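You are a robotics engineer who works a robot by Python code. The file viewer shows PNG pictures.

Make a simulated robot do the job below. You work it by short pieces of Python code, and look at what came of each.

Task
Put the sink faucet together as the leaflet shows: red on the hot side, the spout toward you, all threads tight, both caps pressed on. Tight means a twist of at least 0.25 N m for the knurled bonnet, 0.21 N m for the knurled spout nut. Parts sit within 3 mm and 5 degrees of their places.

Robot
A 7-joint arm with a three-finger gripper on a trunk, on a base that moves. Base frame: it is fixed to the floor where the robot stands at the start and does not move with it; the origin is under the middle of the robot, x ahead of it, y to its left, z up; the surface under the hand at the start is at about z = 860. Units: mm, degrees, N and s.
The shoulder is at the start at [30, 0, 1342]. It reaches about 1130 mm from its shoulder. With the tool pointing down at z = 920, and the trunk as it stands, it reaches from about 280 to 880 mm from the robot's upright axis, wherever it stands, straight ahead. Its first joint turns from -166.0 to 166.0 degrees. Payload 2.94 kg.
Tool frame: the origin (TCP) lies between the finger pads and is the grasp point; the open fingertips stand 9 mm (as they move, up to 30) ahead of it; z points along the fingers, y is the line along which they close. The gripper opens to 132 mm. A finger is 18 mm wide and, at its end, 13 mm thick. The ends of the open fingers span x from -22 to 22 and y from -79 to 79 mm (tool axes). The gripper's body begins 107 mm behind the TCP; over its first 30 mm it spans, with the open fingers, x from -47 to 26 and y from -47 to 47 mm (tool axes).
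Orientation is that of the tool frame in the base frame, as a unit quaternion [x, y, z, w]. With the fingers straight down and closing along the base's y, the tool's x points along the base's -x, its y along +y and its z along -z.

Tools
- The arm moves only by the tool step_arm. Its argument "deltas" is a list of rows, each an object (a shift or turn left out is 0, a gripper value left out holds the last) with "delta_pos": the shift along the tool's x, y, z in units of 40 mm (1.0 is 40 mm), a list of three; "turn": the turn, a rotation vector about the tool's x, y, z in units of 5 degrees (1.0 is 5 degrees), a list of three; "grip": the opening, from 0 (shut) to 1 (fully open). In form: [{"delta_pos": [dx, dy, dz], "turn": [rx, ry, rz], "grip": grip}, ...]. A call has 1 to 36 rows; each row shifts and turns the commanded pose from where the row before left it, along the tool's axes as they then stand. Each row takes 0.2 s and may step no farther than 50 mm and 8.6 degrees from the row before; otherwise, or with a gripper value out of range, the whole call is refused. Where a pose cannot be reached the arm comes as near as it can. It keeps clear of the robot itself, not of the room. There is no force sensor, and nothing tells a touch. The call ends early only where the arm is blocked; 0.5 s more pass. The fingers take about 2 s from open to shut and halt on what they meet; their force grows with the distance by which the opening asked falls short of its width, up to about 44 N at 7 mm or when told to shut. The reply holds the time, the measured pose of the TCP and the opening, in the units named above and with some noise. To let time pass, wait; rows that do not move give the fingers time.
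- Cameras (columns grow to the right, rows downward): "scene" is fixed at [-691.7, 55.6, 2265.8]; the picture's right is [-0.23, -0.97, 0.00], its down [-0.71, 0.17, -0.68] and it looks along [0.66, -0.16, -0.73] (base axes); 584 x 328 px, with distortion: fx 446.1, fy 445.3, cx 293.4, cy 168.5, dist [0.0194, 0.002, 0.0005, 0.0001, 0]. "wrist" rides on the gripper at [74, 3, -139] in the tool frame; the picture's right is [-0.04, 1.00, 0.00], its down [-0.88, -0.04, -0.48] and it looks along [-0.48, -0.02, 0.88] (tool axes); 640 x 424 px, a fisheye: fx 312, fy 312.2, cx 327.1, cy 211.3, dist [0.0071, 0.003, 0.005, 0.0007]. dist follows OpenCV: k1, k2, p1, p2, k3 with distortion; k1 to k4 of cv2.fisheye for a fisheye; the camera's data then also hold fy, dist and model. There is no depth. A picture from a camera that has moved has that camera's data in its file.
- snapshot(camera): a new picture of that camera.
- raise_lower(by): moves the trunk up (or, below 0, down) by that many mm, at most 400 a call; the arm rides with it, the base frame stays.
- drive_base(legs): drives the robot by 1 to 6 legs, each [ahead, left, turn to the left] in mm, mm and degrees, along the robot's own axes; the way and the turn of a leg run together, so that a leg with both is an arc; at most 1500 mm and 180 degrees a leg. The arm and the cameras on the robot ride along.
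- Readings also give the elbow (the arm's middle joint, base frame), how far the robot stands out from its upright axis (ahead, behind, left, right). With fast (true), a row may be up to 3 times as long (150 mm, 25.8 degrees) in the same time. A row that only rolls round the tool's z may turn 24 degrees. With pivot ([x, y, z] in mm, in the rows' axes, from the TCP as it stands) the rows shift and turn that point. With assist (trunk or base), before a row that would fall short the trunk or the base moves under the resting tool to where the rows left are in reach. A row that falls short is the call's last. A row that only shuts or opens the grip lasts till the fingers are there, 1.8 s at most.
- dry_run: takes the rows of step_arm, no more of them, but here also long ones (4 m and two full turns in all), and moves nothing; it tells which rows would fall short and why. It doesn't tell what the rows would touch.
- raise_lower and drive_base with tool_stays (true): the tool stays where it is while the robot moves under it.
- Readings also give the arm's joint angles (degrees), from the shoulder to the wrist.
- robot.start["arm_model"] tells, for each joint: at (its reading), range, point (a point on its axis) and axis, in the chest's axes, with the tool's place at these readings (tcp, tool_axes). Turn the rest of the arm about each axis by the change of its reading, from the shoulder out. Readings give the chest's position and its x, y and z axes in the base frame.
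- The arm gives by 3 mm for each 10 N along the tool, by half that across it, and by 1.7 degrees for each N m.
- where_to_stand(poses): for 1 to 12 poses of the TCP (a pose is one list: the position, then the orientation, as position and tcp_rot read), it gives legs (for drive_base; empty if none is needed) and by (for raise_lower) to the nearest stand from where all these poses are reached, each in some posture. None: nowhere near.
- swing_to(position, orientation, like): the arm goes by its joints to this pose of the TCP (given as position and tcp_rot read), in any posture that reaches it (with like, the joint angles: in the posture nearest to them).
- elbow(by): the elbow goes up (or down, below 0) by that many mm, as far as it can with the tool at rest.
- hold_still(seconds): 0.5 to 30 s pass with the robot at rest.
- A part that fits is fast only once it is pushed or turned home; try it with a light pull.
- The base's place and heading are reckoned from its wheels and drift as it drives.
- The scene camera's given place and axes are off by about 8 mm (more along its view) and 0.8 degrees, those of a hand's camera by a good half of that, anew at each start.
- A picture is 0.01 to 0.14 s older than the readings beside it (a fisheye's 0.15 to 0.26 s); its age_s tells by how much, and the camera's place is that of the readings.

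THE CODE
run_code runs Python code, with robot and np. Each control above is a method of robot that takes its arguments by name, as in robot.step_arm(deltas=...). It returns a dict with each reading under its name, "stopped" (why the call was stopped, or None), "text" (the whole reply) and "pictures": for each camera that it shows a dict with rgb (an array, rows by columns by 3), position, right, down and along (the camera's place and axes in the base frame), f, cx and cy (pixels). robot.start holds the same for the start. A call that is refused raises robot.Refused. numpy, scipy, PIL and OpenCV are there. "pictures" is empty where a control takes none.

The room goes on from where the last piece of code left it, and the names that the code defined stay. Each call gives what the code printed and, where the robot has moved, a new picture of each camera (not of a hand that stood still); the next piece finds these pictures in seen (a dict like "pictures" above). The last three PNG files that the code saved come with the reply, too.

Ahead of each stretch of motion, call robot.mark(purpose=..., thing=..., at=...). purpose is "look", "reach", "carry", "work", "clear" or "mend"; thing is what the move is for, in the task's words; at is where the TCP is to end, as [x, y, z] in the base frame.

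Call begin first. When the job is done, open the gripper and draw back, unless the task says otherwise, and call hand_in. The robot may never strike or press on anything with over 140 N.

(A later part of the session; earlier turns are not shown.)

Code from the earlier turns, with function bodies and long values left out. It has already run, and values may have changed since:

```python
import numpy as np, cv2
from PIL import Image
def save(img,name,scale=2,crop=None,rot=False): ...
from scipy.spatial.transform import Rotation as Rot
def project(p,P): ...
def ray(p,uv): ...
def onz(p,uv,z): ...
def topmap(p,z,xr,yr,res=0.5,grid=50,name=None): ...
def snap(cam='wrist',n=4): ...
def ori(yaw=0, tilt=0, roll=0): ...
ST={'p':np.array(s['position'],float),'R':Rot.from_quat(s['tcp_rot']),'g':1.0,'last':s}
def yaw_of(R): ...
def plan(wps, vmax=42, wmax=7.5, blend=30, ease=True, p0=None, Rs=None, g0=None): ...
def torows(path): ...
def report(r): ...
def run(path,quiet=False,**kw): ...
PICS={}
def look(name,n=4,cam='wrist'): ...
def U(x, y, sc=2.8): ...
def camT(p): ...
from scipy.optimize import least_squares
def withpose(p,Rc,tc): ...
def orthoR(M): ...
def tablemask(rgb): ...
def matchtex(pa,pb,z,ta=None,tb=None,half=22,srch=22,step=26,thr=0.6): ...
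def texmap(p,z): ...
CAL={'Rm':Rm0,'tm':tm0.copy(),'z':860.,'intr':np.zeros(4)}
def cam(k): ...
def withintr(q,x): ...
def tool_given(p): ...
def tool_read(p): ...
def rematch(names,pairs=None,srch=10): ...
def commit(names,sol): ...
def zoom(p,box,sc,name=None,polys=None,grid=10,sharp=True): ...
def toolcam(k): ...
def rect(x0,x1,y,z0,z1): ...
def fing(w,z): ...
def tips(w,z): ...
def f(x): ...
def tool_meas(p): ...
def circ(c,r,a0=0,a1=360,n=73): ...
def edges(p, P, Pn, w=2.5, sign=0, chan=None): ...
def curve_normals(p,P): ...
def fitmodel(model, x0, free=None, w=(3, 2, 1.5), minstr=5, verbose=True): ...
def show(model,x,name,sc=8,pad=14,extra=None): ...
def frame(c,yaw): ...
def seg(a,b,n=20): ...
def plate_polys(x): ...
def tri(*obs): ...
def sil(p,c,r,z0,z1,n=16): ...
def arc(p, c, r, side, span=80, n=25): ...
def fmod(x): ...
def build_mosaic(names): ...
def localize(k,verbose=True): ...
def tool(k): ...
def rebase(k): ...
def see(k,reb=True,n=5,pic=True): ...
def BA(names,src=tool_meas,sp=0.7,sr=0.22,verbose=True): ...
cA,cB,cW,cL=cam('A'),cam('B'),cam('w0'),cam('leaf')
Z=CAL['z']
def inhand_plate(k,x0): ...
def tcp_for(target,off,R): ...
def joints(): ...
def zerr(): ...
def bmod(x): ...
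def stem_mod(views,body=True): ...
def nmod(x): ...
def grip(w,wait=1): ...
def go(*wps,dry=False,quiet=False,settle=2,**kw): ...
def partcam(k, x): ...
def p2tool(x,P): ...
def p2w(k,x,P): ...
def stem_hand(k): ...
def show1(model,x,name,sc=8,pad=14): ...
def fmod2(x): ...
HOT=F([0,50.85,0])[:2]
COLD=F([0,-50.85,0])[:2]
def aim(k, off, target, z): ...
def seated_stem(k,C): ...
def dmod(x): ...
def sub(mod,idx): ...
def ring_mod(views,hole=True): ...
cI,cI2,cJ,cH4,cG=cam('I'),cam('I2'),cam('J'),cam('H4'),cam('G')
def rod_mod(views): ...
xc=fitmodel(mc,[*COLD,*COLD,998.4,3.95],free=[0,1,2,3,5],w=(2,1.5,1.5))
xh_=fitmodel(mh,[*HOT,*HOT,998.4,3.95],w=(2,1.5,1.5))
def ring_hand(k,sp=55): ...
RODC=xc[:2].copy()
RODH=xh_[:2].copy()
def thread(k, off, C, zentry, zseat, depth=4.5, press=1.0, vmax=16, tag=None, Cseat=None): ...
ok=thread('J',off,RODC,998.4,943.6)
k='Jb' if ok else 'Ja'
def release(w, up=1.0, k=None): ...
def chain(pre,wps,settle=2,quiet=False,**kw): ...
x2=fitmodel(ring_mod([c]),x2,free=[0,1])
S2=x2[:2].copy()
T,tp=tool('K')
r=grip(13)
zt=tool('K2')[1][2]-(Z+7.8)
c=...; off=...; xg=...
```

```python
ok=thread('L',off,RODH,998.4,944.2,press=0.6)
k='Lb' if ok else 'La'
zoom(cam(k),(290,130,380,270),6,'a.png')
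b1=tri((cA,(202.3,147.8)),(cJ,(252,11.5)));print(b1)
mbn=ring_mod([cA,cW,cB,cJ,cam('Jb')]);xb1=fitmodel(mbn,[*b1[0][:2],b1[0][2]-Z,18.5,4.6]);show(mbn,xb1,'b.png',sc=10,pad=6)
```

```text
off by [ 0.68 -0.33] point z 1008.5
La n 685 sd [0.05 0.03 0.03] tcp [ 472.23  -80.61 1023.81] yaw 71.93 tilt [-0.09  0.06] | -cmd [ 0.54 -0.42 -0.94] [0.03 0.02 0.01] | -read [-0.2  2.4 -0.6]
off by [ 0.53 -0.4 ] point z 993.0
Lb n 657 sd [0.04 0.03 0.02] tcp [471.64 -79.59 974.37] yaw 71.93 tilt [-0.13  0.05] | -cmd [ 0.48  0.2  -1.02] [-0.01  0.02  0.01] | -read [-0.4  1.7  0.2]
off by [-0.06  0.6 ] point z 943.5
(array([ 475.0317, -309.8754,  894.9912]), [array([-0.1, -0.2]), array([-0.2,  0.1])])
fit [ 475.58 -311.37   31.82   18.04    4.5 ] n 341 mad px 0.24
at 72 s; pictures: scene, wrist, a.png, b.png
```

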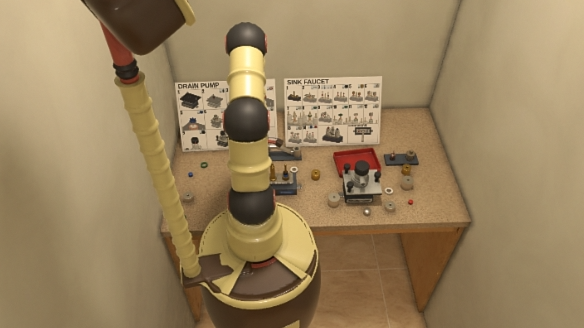

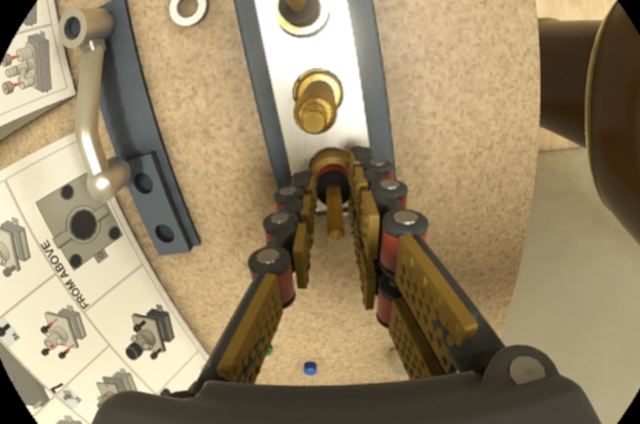

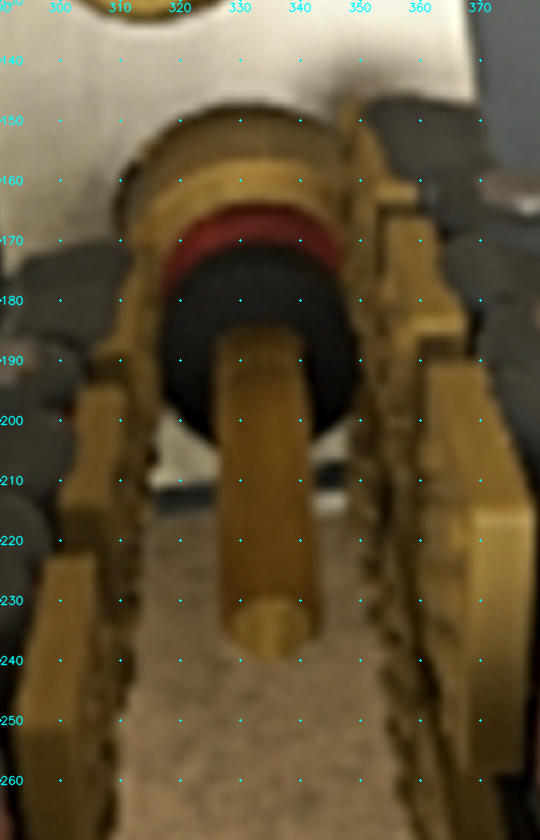

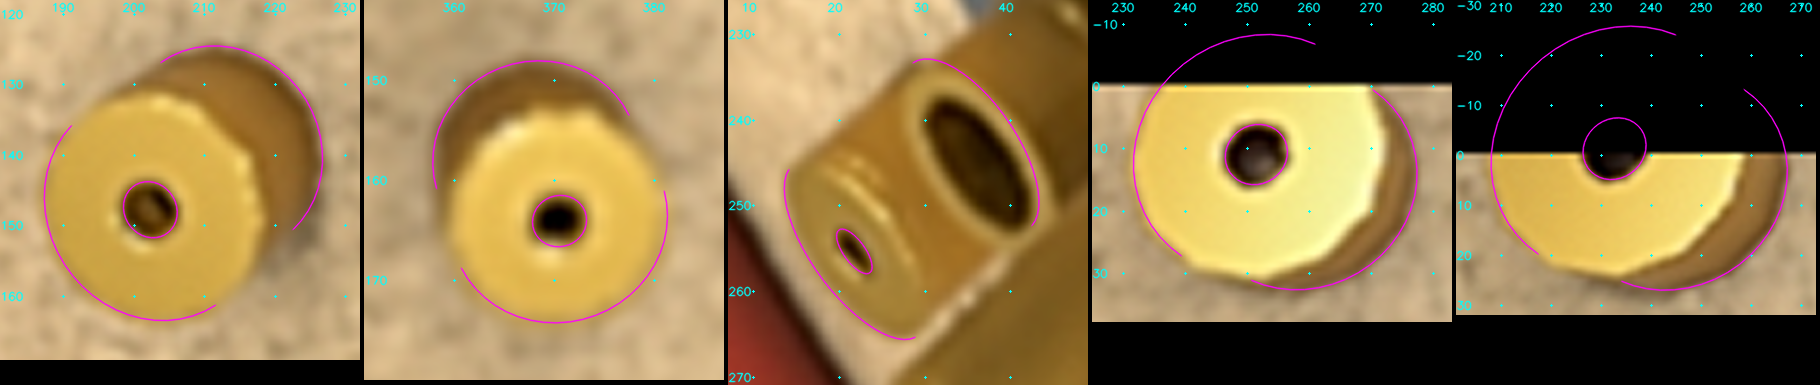

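```python
p=dict(PICS['K']);p['rgb']=np.clip(255*(p['rgb']/255.)**0.65,0,255).astype(np.uint8)
tk=withpose(p,CAL['Rm'].as_matrix(),CAL['tm'])
zoom(tk,(215,160,315,300),8,'a.png',grid=5);zoom(tk,(350,135,470,275),8,'b.png',grid=5)
```

```text
at 72 s; pictures: a.png, b.png
```

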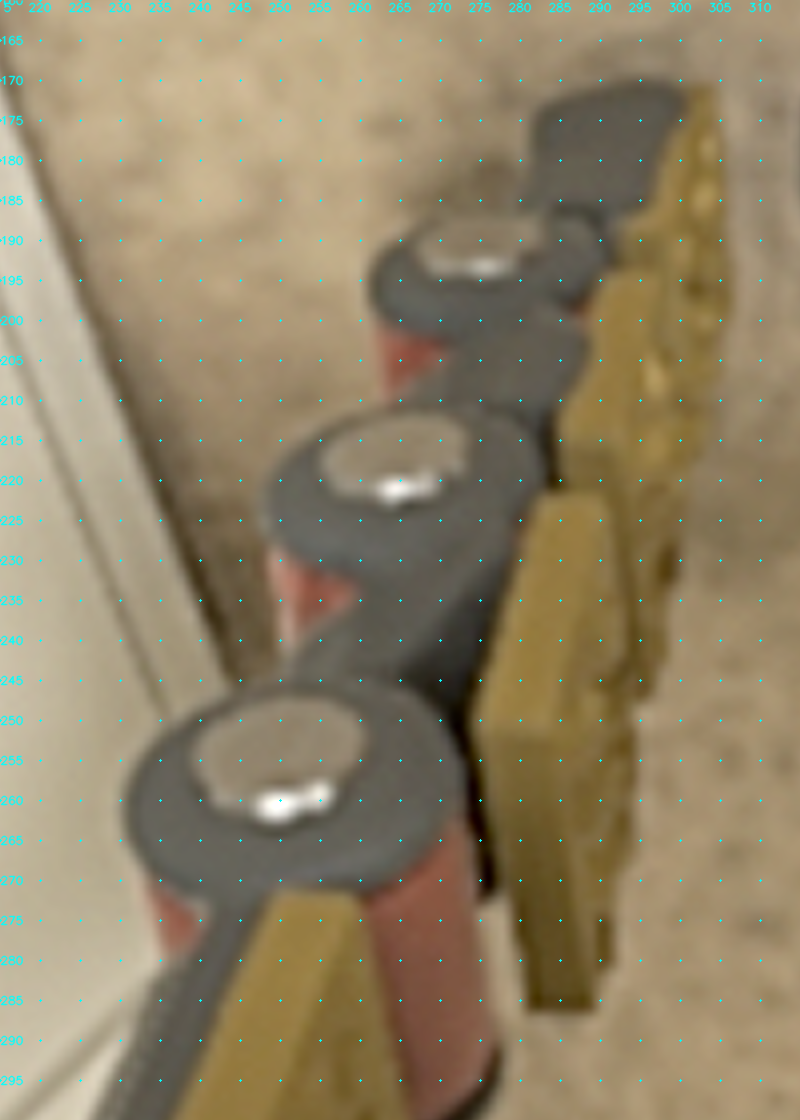

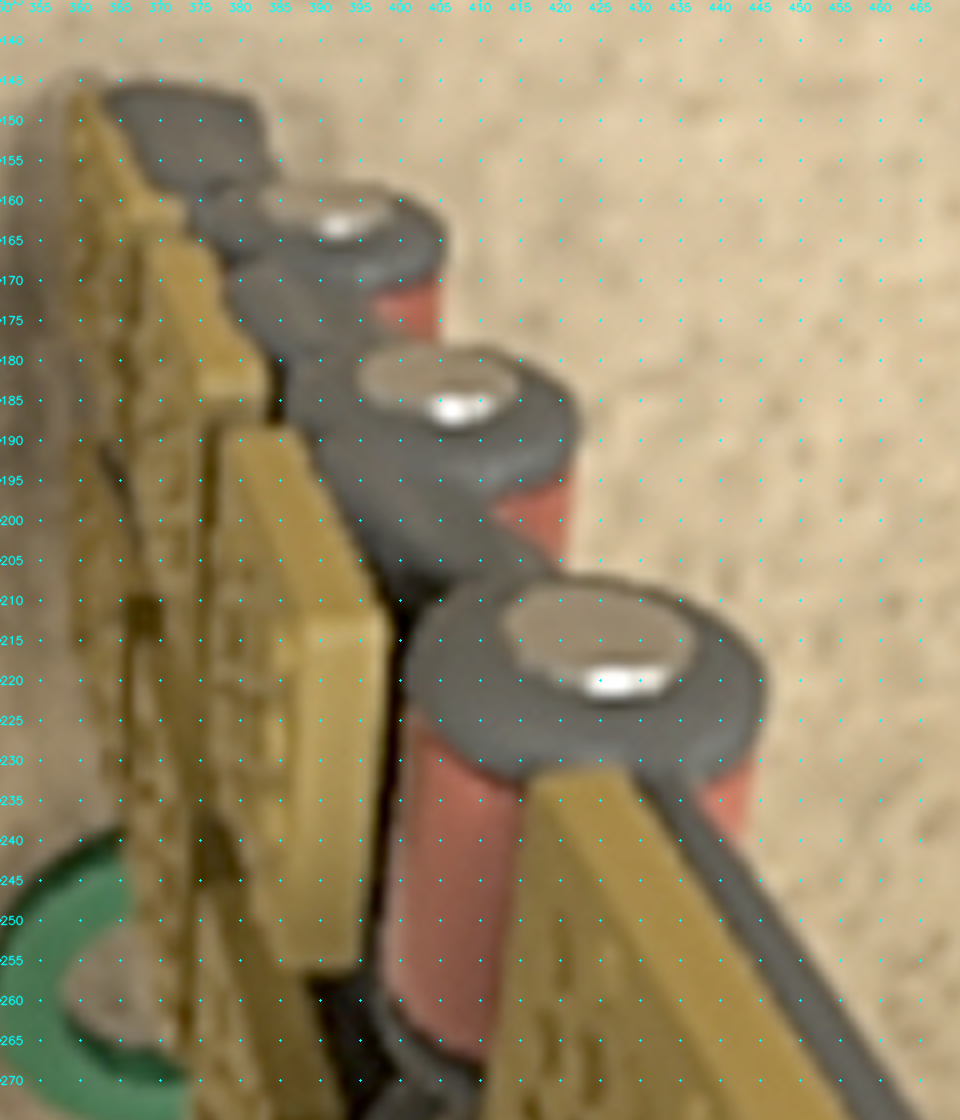

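```python
for nm,a,b,ao,bo in (('k1',(275.2,190.8),(391,160.7),(261,195.5),(405.8,165)),('k2',(264.3,216.7),(404.7,183),(248.2,222),(422.5,188)),('k3',(250,254.5),(425,214.5),(230.5,261),(446,221))):
    so=least_squares(lambda x:np.r_[project(tk,[9+x[0],-x[1],x[2]])-a,project(tk,[22+x[0],x[1],x[2]])-b],[1,30,0])
    s2=least_squares(lambda x:np.r_[project(tk,[9+x[0],-x[1],x[2]])-ao,project(tk,[22+x[0],x[1],x[2]])-bo],[1,30,0])
    print(nm,so.x.round(1),so.fun.round(1),'outer',s2.x.round(1),s2.fun.round(1))
def onx(p,uv,x):
    v=ray(p,np.array(uv,float));return p['position']+v*(x-p['position'][0])/v[0]
for uv,x in (((275.2,190.8),10),((264.3,216.7),10),((250,254.5),10),((391,160.7),23),((404.7,183),23),((425,214.5),23),((405.8,165),21),((422.5,188),21),((446,221),21),((382,148.5),21.5),((304.5,170.7),9),((358.5,146.3),22),((297,188.5),9),((367,162.5),22),((291,251),9),((388,212),22)): print(uv,onx(tk,uv,x).round(1))
```

```text
k1 [ 2.5 27.5 -1.3] [-0.2  0.  -0.2 -0. ] outer [-0.4 35.2  0.3] [-0.1  0.  -0.1 -0. ]
k2 [  0.5  29.2 -23. ] [-0.1  0.  -0.1 -0. ] outer [ -2.3  37.1 -22.2] [-0.4  0.1 -0.4 -0. ]
k3 [  2.6  28.9 -52.9] [-0.4  0.1 -0.4 -0.1] outer [ -0.4  36.7 -52.5] [-0.4  0.1 -0.4 -0.1]
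(275.2, 190.8) [ 10.  -28.1   2. ]
(264.3, 216.7) [ 10.  -29.  -23.9]
(250, 254.5) [ 10.  -29.5 -50.6]
(391, 160.7) [23.  28.5  2.9]
(404.7, 183) [ 23.   29.  -24.1]
(425, 214.5) [ 23.   30.  -50.1]
(405.8, 165) [21.  35.7  2. ]
(422.5, 188) [ 21.   36.4 -25. ]
(446, 221) [ 21.   37.2 -51.6]
(382, 148.5) [21.5 28.3 27.7]
(304.5, 170.7) [  9.  -15.5  30.4]
(358.5, 146.3) [22.  15.6 31.4]
(297, 188.5) [  9.  -17.7   5.8]
(367, 162.5) [22. 17.  4.]
(291, 251) [  9.  -15.4 -47.6]
(388, 212) [ 22.   18.3 -45.6]
at 72 s; pictures: none, as the robot has not moved
```

```python
AX=np.array([1.6,-0.2,0])   # the robot's own tool axis, in my tool frame
def torows(path):
    p,R=ST['p']+ST['R'].apply(AX),ST['R'];rows=[]
    for q,Q,g in path:
        q=q+Q.apply(AX)
        rows.append({'delta_pos':[float(v) for v in R.inv().apply(q-p)/40],'turn':[float(v) for v in np.degrees((R.inv()*Q).as_rotvec())/5],'grip':float(np.clip(g,0,1))})
        p,R=q,Q
    return rows
rebase('Lb')
B1=xb1[:2].copy();Rg=ori(120);g=tcp_for([*B1,0],AX,Rg)
robot.mark(purpose='clear',thing='second black seal',at=[HOT[0],HOT[1],1000])
chain(release(30,1.0),[([ST['p'][0],ST['p'][1],1000],None)],settle=0,quiet=True,ease=False,vmax=20)
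robot.mark(purpose='reach',thing='knurled bonnet',at=[g[0],g[1],907])
go(([ST['p'][0],ST['p'][1],1050],None),([g[0],g[1]+20,1050],ori(112),50),([g[0],g[1],990],Rg,50),([g[0],g[1],930],Rg,50),blend=22)
c=see('M',pic=False)
xb1=fitmodel(ring_mod([c,cA,cJ]),xb1);B1=xb1[:2].copy()
T,tp=tool('M');print('bonnet in tool',T.inv().apply(np.r_[B1,Z+xb1[2]]-tp))
zoom(c,(270,120,400,240),8,'a.png',polys=[it[1] for it in ring_mod([c])(xb1)]);joints()
```

```text
t 77.5 pos [478.0, -311.7, 928.0] err [ 3.4 -1.6 -2. ] rot err [ 0.1  -0.06  0.16] yaw 120.2 w 49.2 stopped None
M n 548 sd [0.03 0.02 0.03] tcp [ 474.96 -310.47  929.92] yaw 120.06 tilt [ 0.12 -0.1 ] | -cmd [ 0.35 -0.39 -0.08] [ 0.12 -0.1   0.06] | -read [-3.   1.2  1.9]
fit [ 475.74 -311.56   31.76   18.35    4.61] n 237 mad px 0.23
bonnet in tool [ 1.3715 -0.0384 37.8979]
   j [35.1, 34.0, 35.6, 88.8, 0.6, 21.4, -155.7] chest [7.4, -3.5, 1343.7] [0.0043, -0.0018, 1.0]
at 77 s; pictures: scene, wrist, a.png
```

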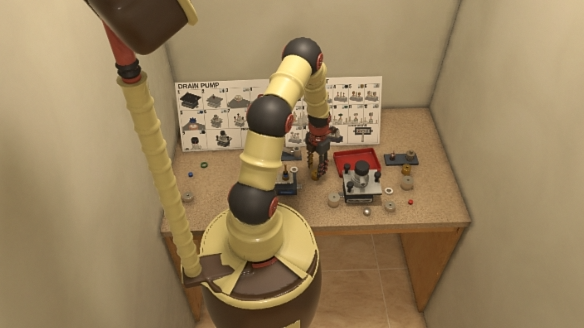

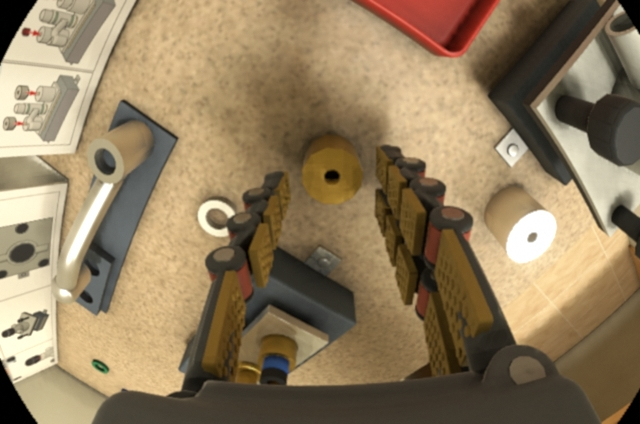

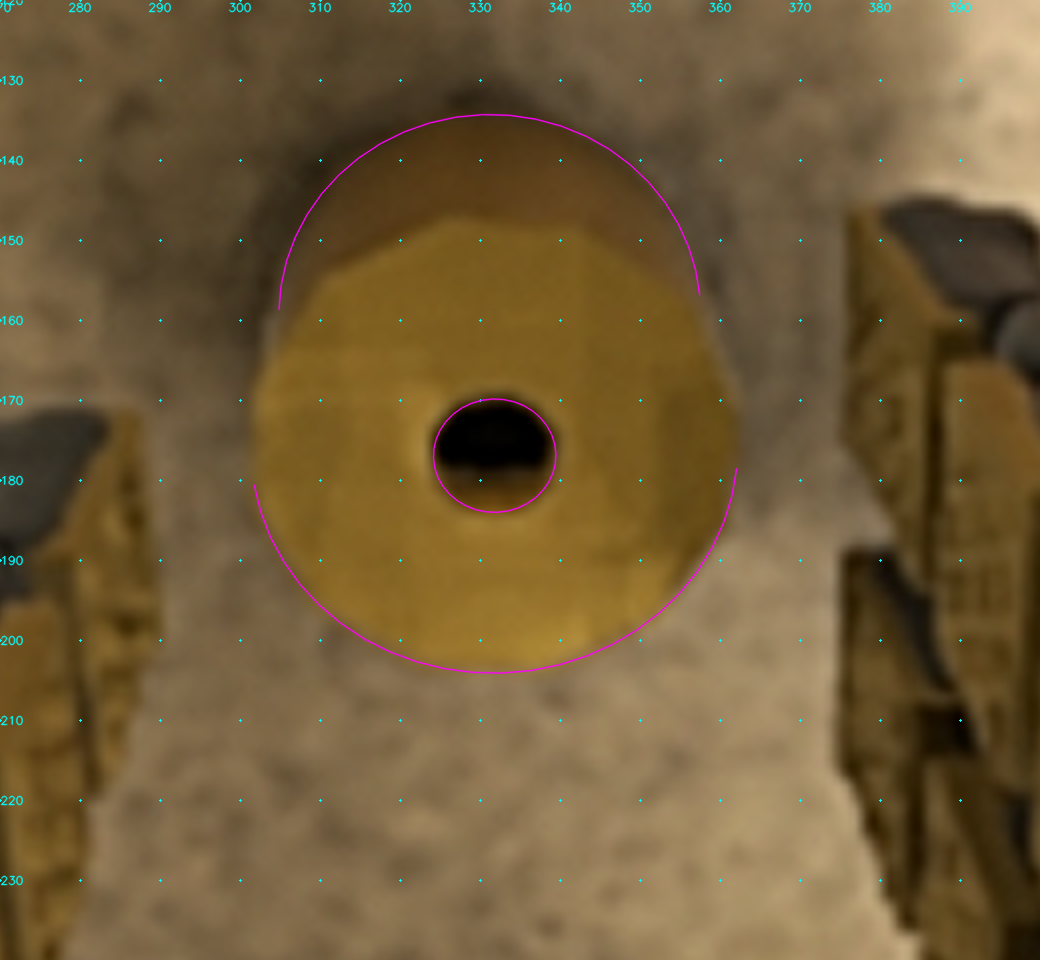

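```python
go((aim('M',AX+[0,0,29],B1,907.3),None,46),settle=0,quiet=True,vmax=20)
r=grip(30)
look('M2',3);localize('M2');T,tp=tool('M2');pin=T.inv().apply(np.r_[B1,Z+xb1[2]]-tp);print(pin)
if 33<r['width']<39:
    Rh=ori(122);g=tcp_for([*RODH,0],np.r_[pin[:2],0],Rh)
    robot.mark(purpose='carry',thing='knurled bonnet',at=[g[0],g[1],976])
    go(([ST['p'][0],ST['p'][1]+15,1066],None),([g[0],g[1],1068],Rh),([g[0],g[1],1030],None),blend=25)
    c=see('N',pic=False)
    def cap_hand(k,sp=50):
        def mod(x):
            c=partcam(k,x);h,ro,ri=x[5:8]
            return [(c,circ([0,0,0],ri,n=37)),(c,arc(c,[0,0,0],ro,1,sp)),(c,arc(c,[0,0,-h],ro,-1,sp))]
        return mod
    xg=fitmodel(cap_hand('N'),[*pin,0,0,31.8,18.2,4.6],free=[0,1,6,7]);show1(cap_hand('N'),xg,'a.png',sc=10)
    off=p2tool(xg,[0,0,-7]);aim('N',off,RODH,0)
```

```text
off by [ 0.24 -0.14] point z 900.9
t 80.4 pos [477.7, -310.2, 905.9] err [ 3.   0.1 -1.4] rot err [0.04 0.14 0.09] yaw 120.2 w 36.9 stopped None
M2 n 461 sd [0.03 0.02 0.02] tcp [ 474.78 -309.88  907.12] yaw 120.04 tilt [ 0.18 -0.13] | -cmd [ 0.06  0.46 -0.18] [ 0.06 -0.04 -0.02] | -read [-2.9  0.3  1.2]
[ 1.9659  0.0635 15.1042]
t 84.1 pos [472.1, -77.5, 1028.5] err [ 1.6 -0.2 -1.5] rot err [-0.06 -0.1   0.1 ] yaw 122.1 w 36.9 stopped None
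N n 982 sd [0.04 0.03 0.02] tcp [ 470.22  -76.77 1028.56] yaw 122.00 tilt [-0.03 -0.05] | -cmd [-0.25  0.53 -1.44] [-0.03 -0.05 -0.  ] | -read [-1.9  0.7  0.1]
fit [ 2.12  0.05 15.1   0.    0.   31.8  18.36  4.79] n 86 mad px 0.19
off by [-0.13  0.4 ] point z 1006.5
at 84 s; pictures: scene, wrist, a.png
```

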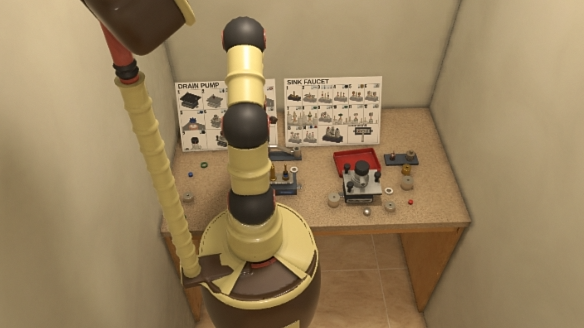

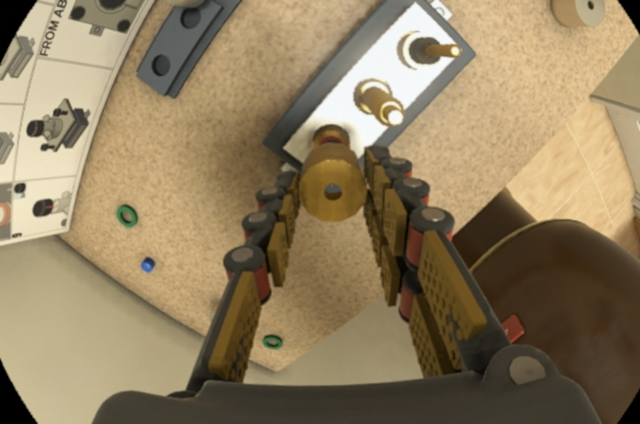

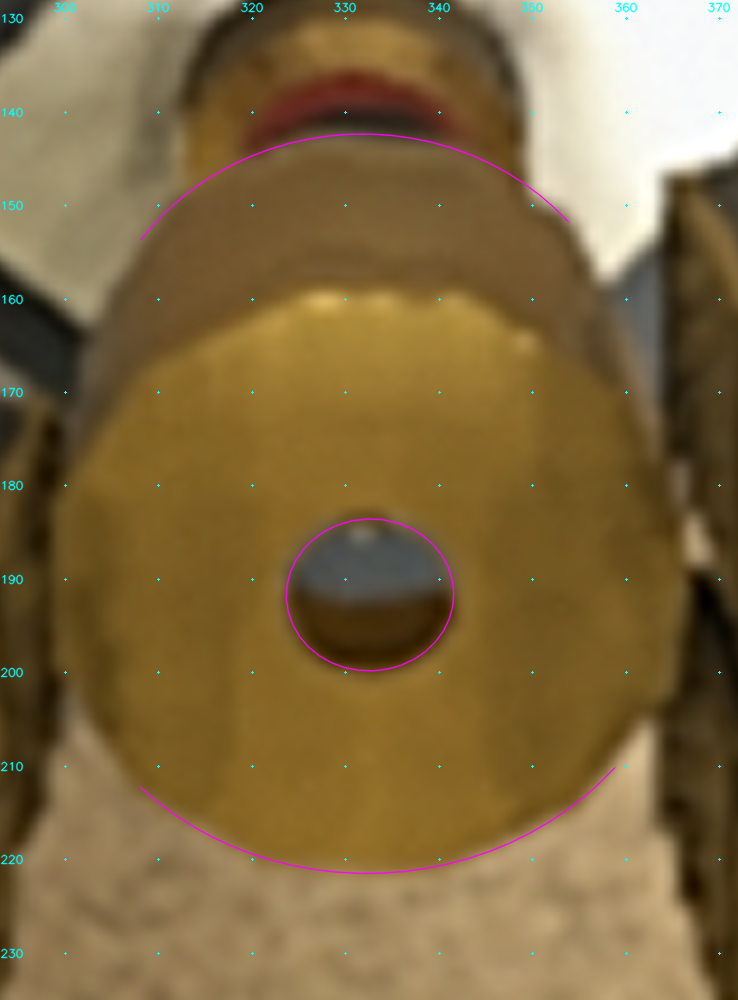

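```python
off=p2tool(xg,[0,0,-9]);HOT2=HOT+[0.1,0.05]
ok=thread('N',off,RODH,998.4,959.5,press=0,Cseat=HOT2)
k='Nb' if ok else 'Na'
zoom(cam(k),(280,120,420,270),6,'a.png',polys=[circ([*HOT,934.3],14.5)])
print('skirt',p2w(k,xg,[0,0,-31.8]))
```

```text
off by [-0.13  0.4 ] point z 1004.5
Na n 985 sd [0.04 0.03 0.02] tcp [ 470.2   -77.42 1018.87] yaw 121.99 tilt [-0.03 -0.03] | -cmd [-0.14 -0.25  0.87] [-0.    0.02 -0.01] | -read [-2.1  1.7  0.4]
off by [-0.12 -0.59] point z 994.8
Nb n 960 sd [0.03 0.02 0.01] tcp [470.46 -77.27 983.11] yaw 122.01 tilt [-0.04 -0.02] | -cmd [-0.01 -0.68  0.37] [-0.01  0.03  0.01] | -read [-2.   0.7  0.2]
off by [ 0.1 -0.1] point z 959.0
skirt [471.5586 -79.1252 936.2064]
at 87 s; pictures: scene, wrist, a.png
```

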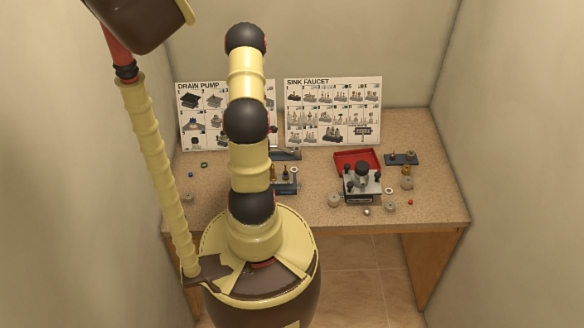

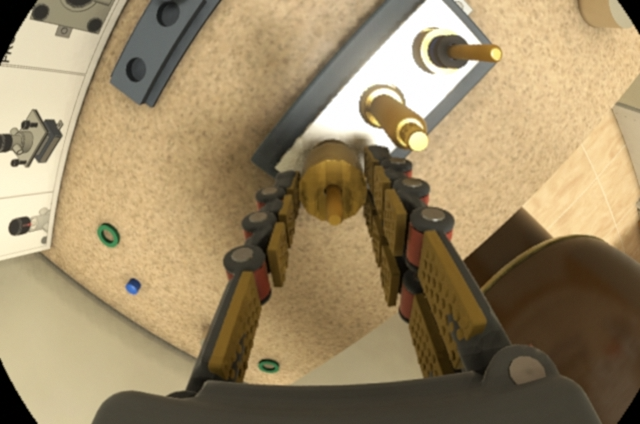

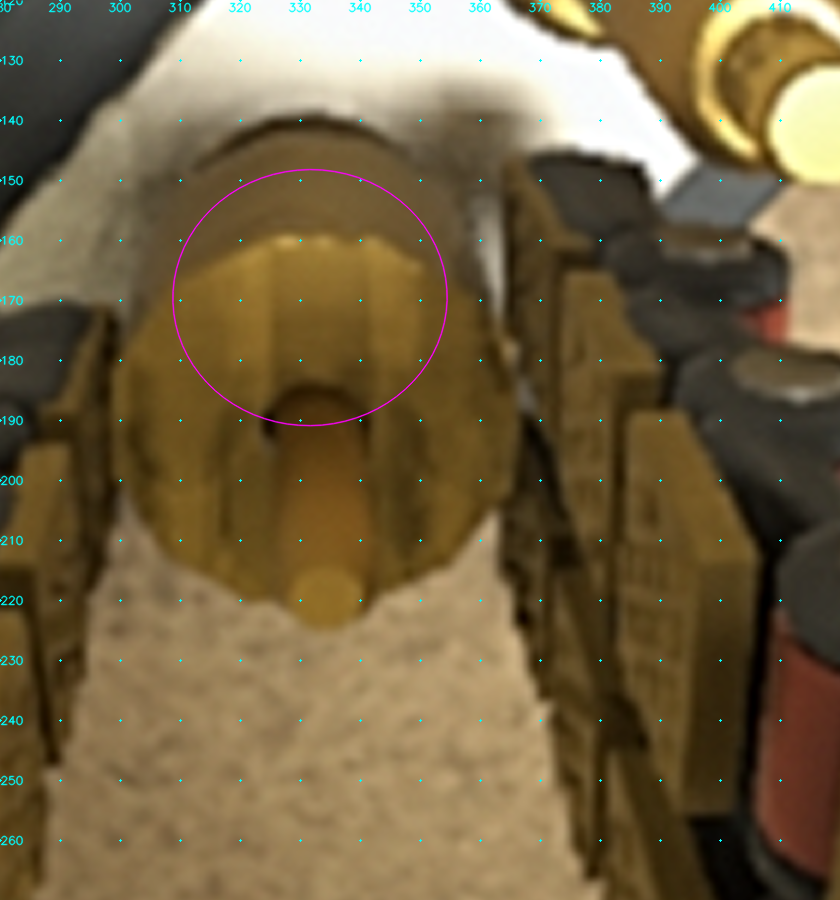

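```python
robot.mark(purpose='work',thing='knurled bonnet',at=[ST['p'][0],ST['p'][1],976])
go((ST['p']+[0,0,-6],None),quiet=True)
see('Nc',pic=False,reb=False,n=3);print('skirt',p2w('Nc',xg,[0,0,-31.8]))
```

```text
Nc n 954 sd [0.03 0.02 0.01] tcp [470.65 -76.88 977.62] yaw 122.00 tilt [-0.04 -0.  ] | -cmd [ 0.18 -0.3   0.89] [-0.01  0.05  0.  ] | -read [-3.4  2.4  0.1]
skirt [471.7311 -78.7391 930.7201]
at 87 s; pictures: scene, wrist
```

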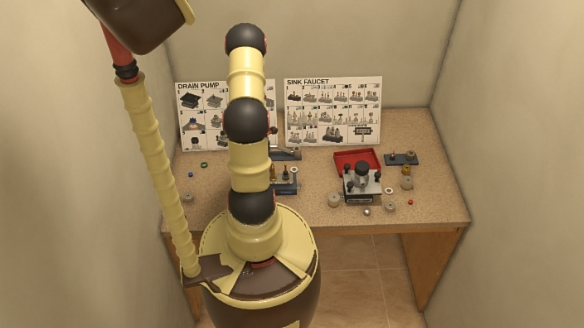

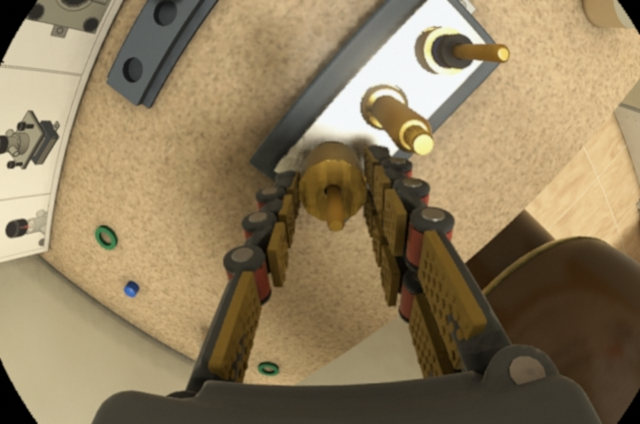

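```python
go((ST['p']+[0,0,-3],None),quiet=True)
see('Nd',pic=False,reb=False,n=3);print('skirt',p2w('Nd',xg,[0,0,-31.8]))
x=fitmodel(cap_hand('Nd'),xg,free=[0,1]);
```

```text
Nd n 953 sd [0.03 0.02 0.01] tcp [470.03 -76.97 974.55] yaw 122.00 tilt [-0.   -0.05] | -cmd [-0.44 -0.38  0.81] [0.03 0.   0.  ] | -read [-2.7  0.5  0.5]
skirt [471.1526 -78.7953 927.6455]
fit [ 2.1   0.08 15.1   0.    0.   31.8  18.36  4.79] n 71 mad px 0.37
at 88 s; pictures: scene, wrist
```

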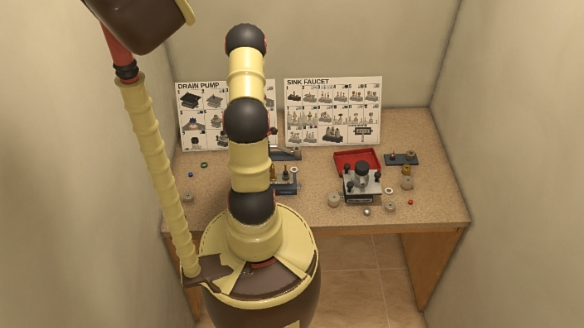

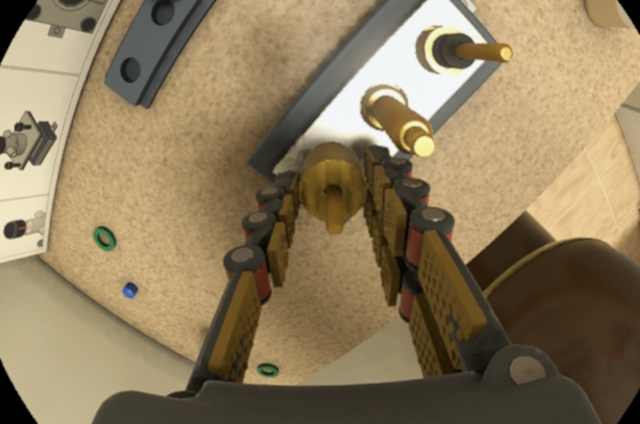

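```python
go((ST['p']+[0,0,-4],None),quiet=True)
see('Ne',pic=False,reb=False,n=3);print('skirt',p2w('Ne',xg,[0,0,-31.8]))
x=fitmodel(cap_hand('Ne'),xg,free=[0,1]);
```

```text
Ne n 952 sd [0.03 0.02 0.01] tcp [470.06 -76.97 974.53] yaw 121.99 tilt [ 0.01 -0.03] | -cmd [-0.41 -0.38  4.8 ] [ 0.04  0.02 -0.  ] | -read [-2.6  0.5  0.5]
skirt [471.1675 -78.7868 927.6301]
fit [ 2.15  0.09 15.1   0.    0.   31.8  18.36  4.79] n 72 mad px 0.36
at 89 s; pictures: scene, wrist
```

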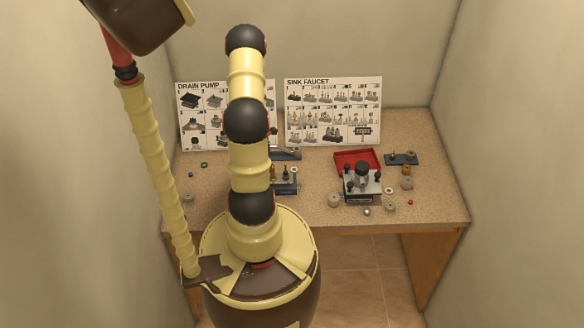

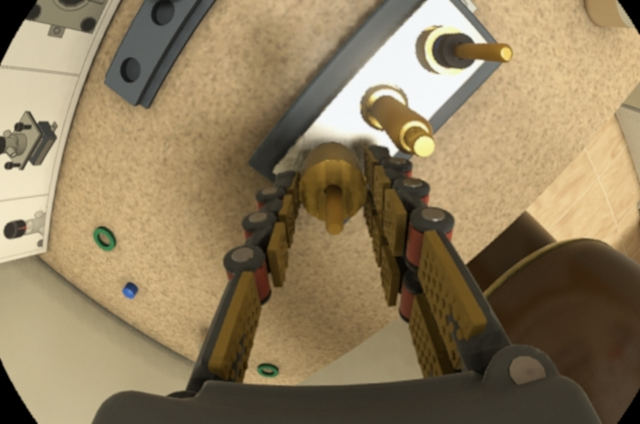

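```python
def roll(deg,step=16,settle=2,dz=0,g=None,quiet=True):
    # clockwise from above for deg>0 ; pure roll about the robot's tool axis
    n=max(1,int(np.ceil(abs(deg)/step+0.8)));w=np.ones(n)
    if n>2: w[0]=0.6;w[-1]=0.6
    w=w/w.sum()*deg;rows=[{'turn':[0,0,float(a/5)]} for a in w]
    if g is not None: rows[0]['grip']=g/132.;ST['g']=g/132.
    r=robot.step_arm(deltas=rows+[{}]*settle)
    c=ST['p']+ST['R'].apply(AX);ST['R']=ST['R']*Rot.from_euler('z',deg,degrees=True);ST['p']=c-ST['R'].apply(AX);ST['last']=r
    if not quiet or r['stopped']: report(r)
    return r
def capstate(k,xg,h=31.8,sc=7):
    c=see(k,pic=False,reb=False,n=3);print('   lower face',p2w(k,xg,[0,0,-h]).round(2),'w',ST['last']['width'],'j',ST['last']['joint angles'])
    return zoom(c,(285,130,385,240),sc,grid=0)
i0=zoom(cam('Ne'),(285,130,385,240),7,grid=0)
roll(100);i1=capstate('Nf',xg)
Image.fromarray(np.concatenate([i0,i1],1)).save('a.png')
```

```text
Nf n 837 sd [0.03 0.02 0.01] tcp [473.04 -77.81 974.27] yaw 22.33 tilt [-0.22  0.08] | -cmd [ 0.15 -0.76  4.53] [-0.19  0.13  0.33] | -read [-0.8  0.6  0.2]
   lower face [470.99 -78.75 927.37] w 36.9 j [10.1, 19.5, 41.2, 102.9, -0.5, 16.2, -31.8]
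at 91 s; pictures: scene, wrist, a.png
```

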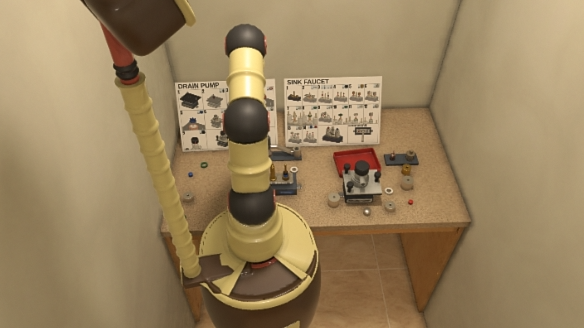

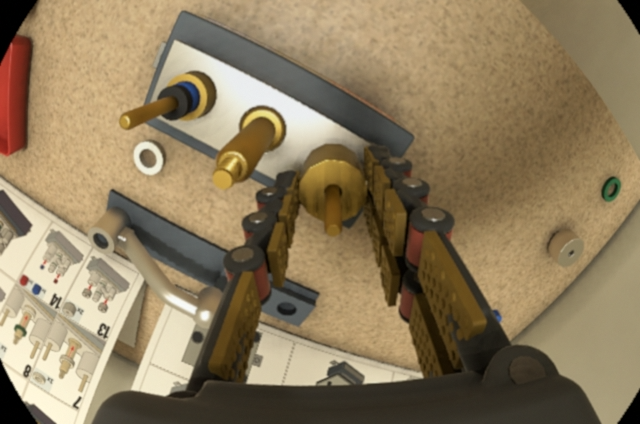

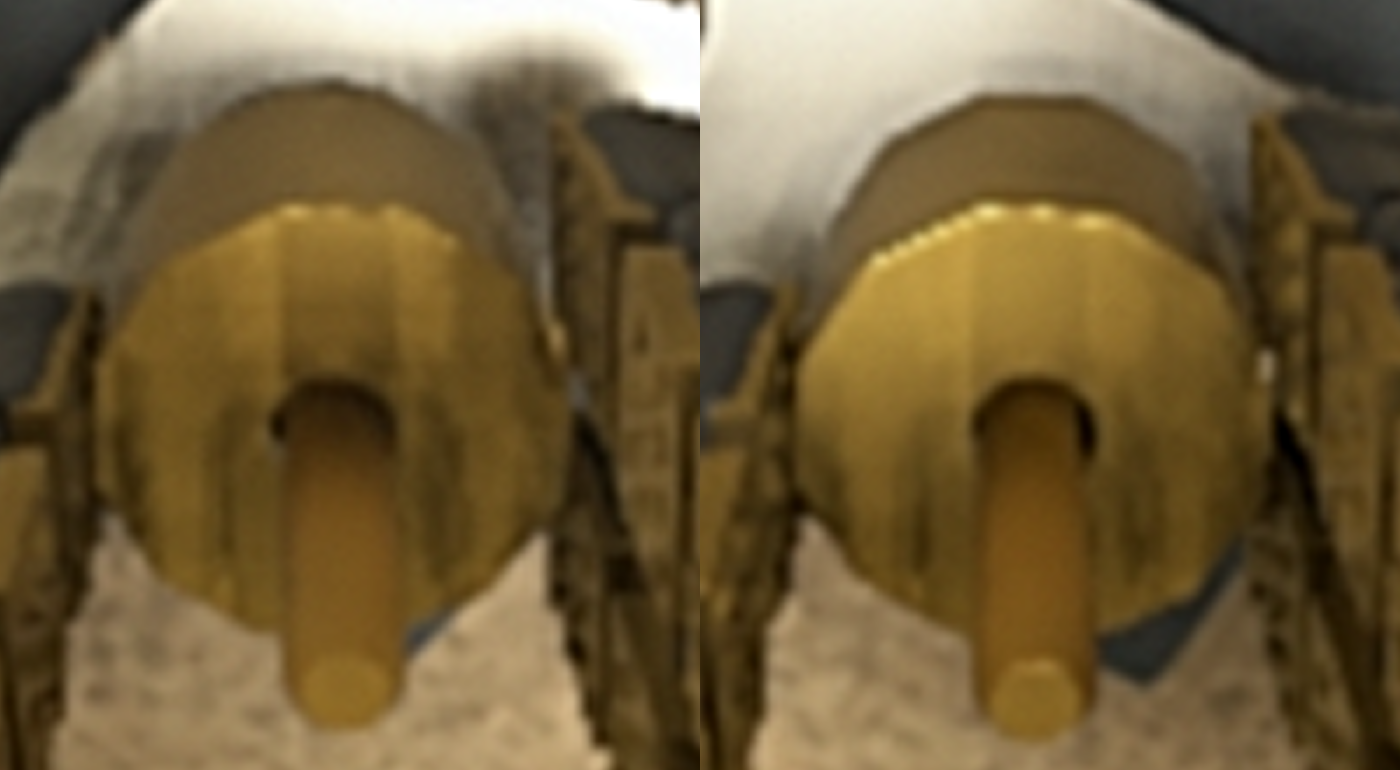

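```python
roll(75,step=13,g=33.4);i1=capstate('Ng',xg)
Image.fromarray(np.concatenate([i0,i1],1)).save('a.png')
```

```text
Ng n 1097 sd [0.02 0.02 0.01] tcp [472.37 -79.75 973.26] yaw -52.68 tilt [-0.17  0.38] | -cmd [-0.24 -0.76  3.52] [-0.14  0.44  0.32] | -read [-0.5 -0.6 -0.3]
   lower face [470.81 -78.17 926.36] w 36.9 j [10.0, 20.2, 41.5, 102.2, -1.0, 16.2, 43.7]
at 93 s; pictures: scene, wrist, a.png
```

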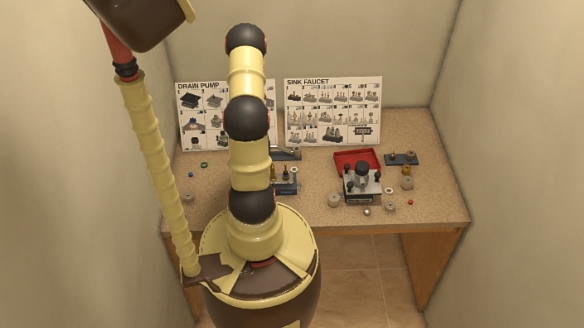

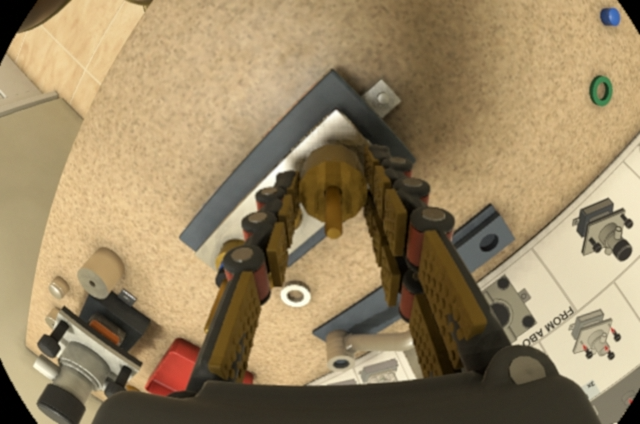

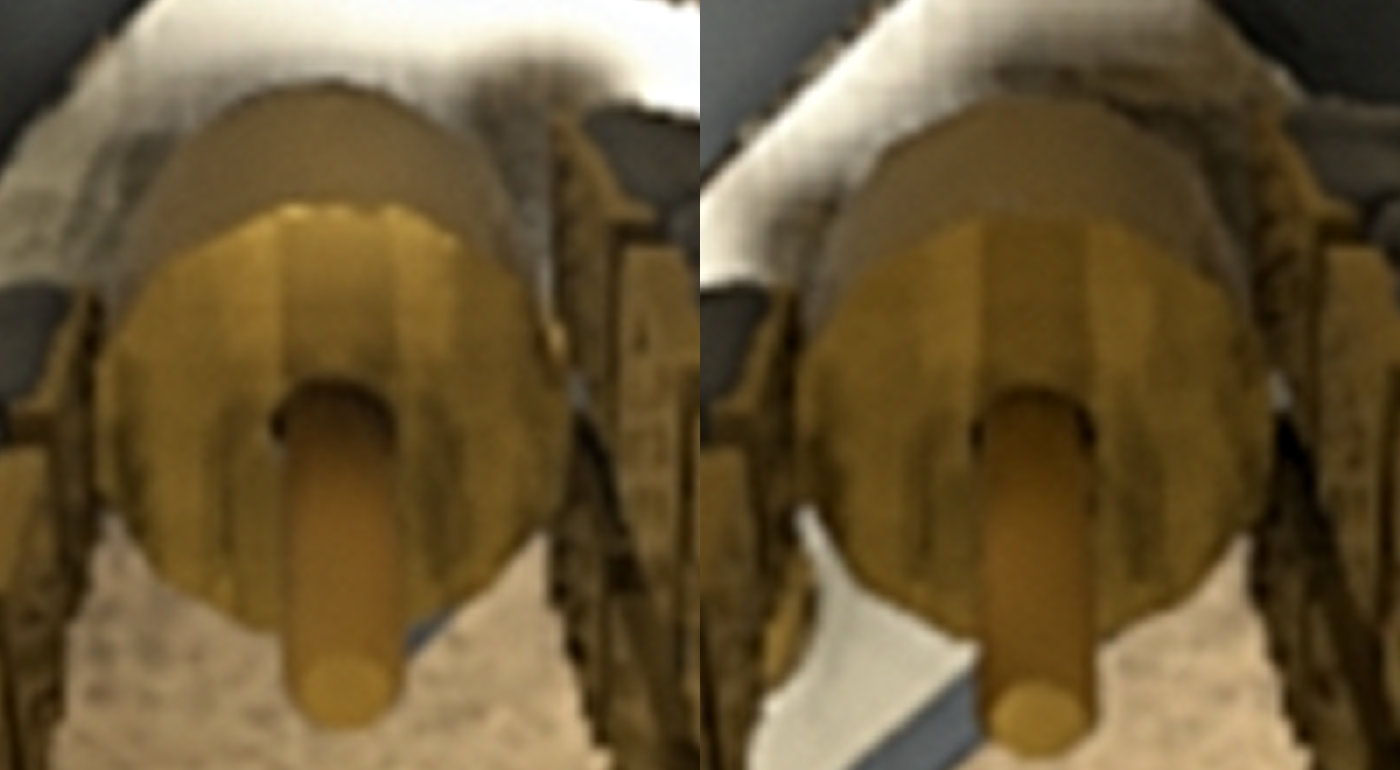

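```python
roll(90,step=15);i2=capstate('Nh',xg)
Image.fromarray(np.concatenate([i1,i2],1)).save('a.png')
```

```text
Nh n 847 sd [0.03 0.03 0.02] tcp [470.8  -79.03 972.68] yaw -142.59 tilt [-0.07 -0.06] | -cmd [ 0.47 -0.07  2.94] [-0.04 -0.01  0.41] | -read [-2.8 -1.3  0.3]
   lower face [472.56 -77.84 925.77] w 36.6 j [10.0, 19.8, 42.1, 102.1, -0.7, 15.8, 133.6]
at 95 s; pictures: scene, wrist, a.png
```

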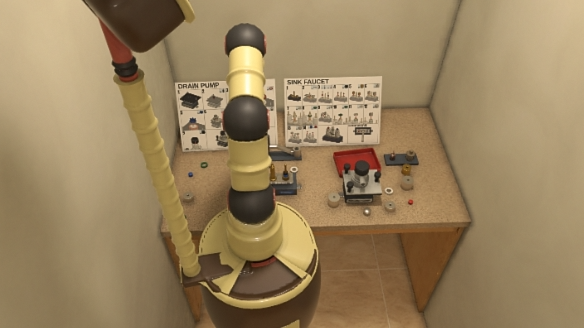

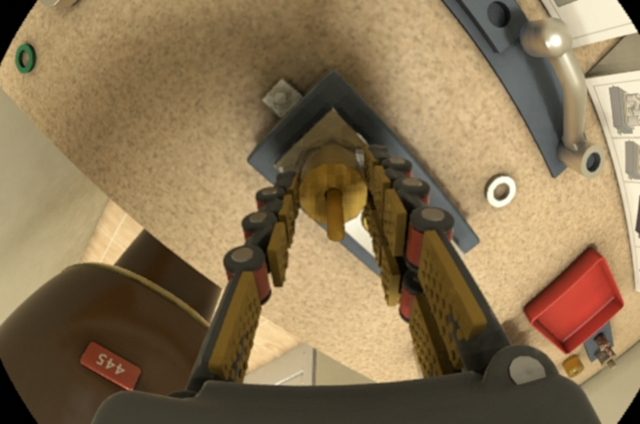

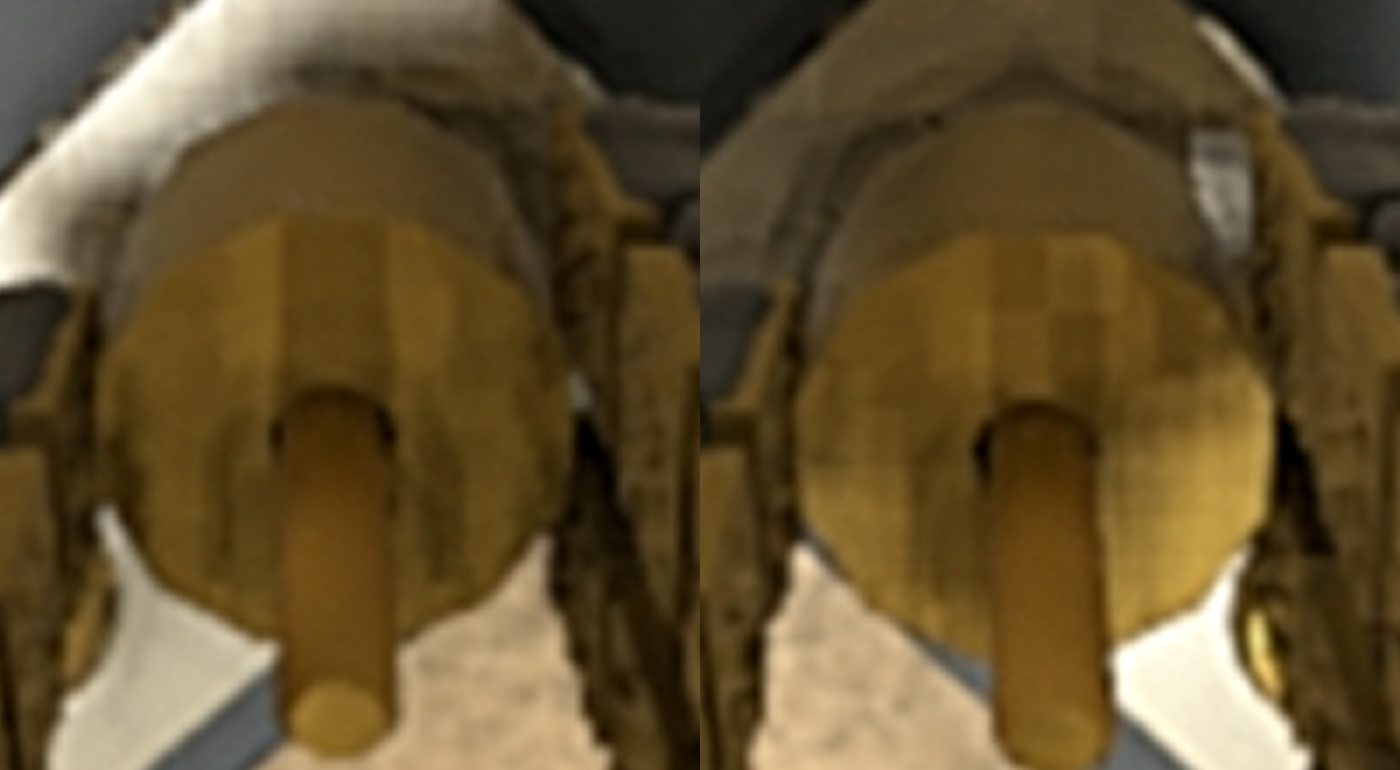

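```python
def polygon(c,apo,ang,idx,n=12,m=7,f=0.75):
    out=[];hl=apo*np.tan(np.pi/n)*f
    for i in idx:
        a=np.radians(ang+i*360/n);u=np.array([np.cos(a),np.sin(a),0]);v=np.array([-u[1],u[0],0])
        out.append(seg(np.array(c)+apo*u-hl*v,np.array(c)+apo*u+hl*v,m))
    return out
def bon_world(k,yaw=None):
    c=cam(k);yw=yaw_of(tool(k)[0]) if yaw is None else yaw
    def mod(x):
        # x: top centre(3), turn relative to the hand, apothem, height, tilt(2)
        Rt=Rot.from_rotvec([x[6],x[7],0],degrees=True);f=lambda P:Rt.apply(P)+x[:3];a=yw+x[3]
        return [(c,f(P)) for P in polygon([0,0,0],x[4],a,[1,2,-1,-2,4,5,6,7,8])]+[(c,f(P)) for P in polygon([0,0,-x[5]],x[4],a,[5,6,7])]+[(c,f(circ([0,0,0],4.75,yw+110,yw+250,13)))]
    return mod
ims=[]
for k in ('Ne','Nf','Ng','Nh'):
    x=fitmodel(bon_world(k),[*HOT,959.4,0,17.9,31.8,0,0],free=[0,1,2,3,4],w=(3,2,1.5),minstr=2)
    x2_=fitmodel(bon_world(k),x*[1,1,1,1,0,1,1,1]+[0,0,0,0,18,0,0,0],free=[0,1,2,3,6,7],w=(2,1.5),minstr=2)
    ims.append(zoom(cam(k),(292,132,375,240),5.5,polys=[it[1] for it in bon_world(k)(x)],grid=0))
Image.fromarray(np.concatenate(ims,1)).save('a.png')
```

```text
fit [472.47 -80.87 964.96  -5.06  17.48  31.8    0.     0.  ] n 91 mad px 0.25
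fit [471.53 -79.33 961.09  -5.47  18.    31.8   -0.54  -1.  ] n 89 mad px 0.22
fit [472.54 -77.99 956.    -5.51  18.54  31.8    0.     0.  ] n 96 mad px 0.20
fit [470.66 -78.76 960.41  -5.41  18.    31.8    0.27  -0.57] n 96 mad px 0.14
fit [470.99 -78.   960.12  -5.65  17.91  31.8    0.     0.  ] n 91 mad px 0.15
fit [471.09 -78.25 959.47  -5.63  18.    31.8    0.19  -0.4 ] n 90 mad px 0.11
fit [473.41 -76.99 964.73  -2.18  17.41  31.8    0.     0.  ] n 89 mad px 0.22
fit [471.97 -78.05 961.14  -2.06  18.    31.8    1.87  -0.06] n 87 mad px 0.15
at 95 s; pictures: a.png
```

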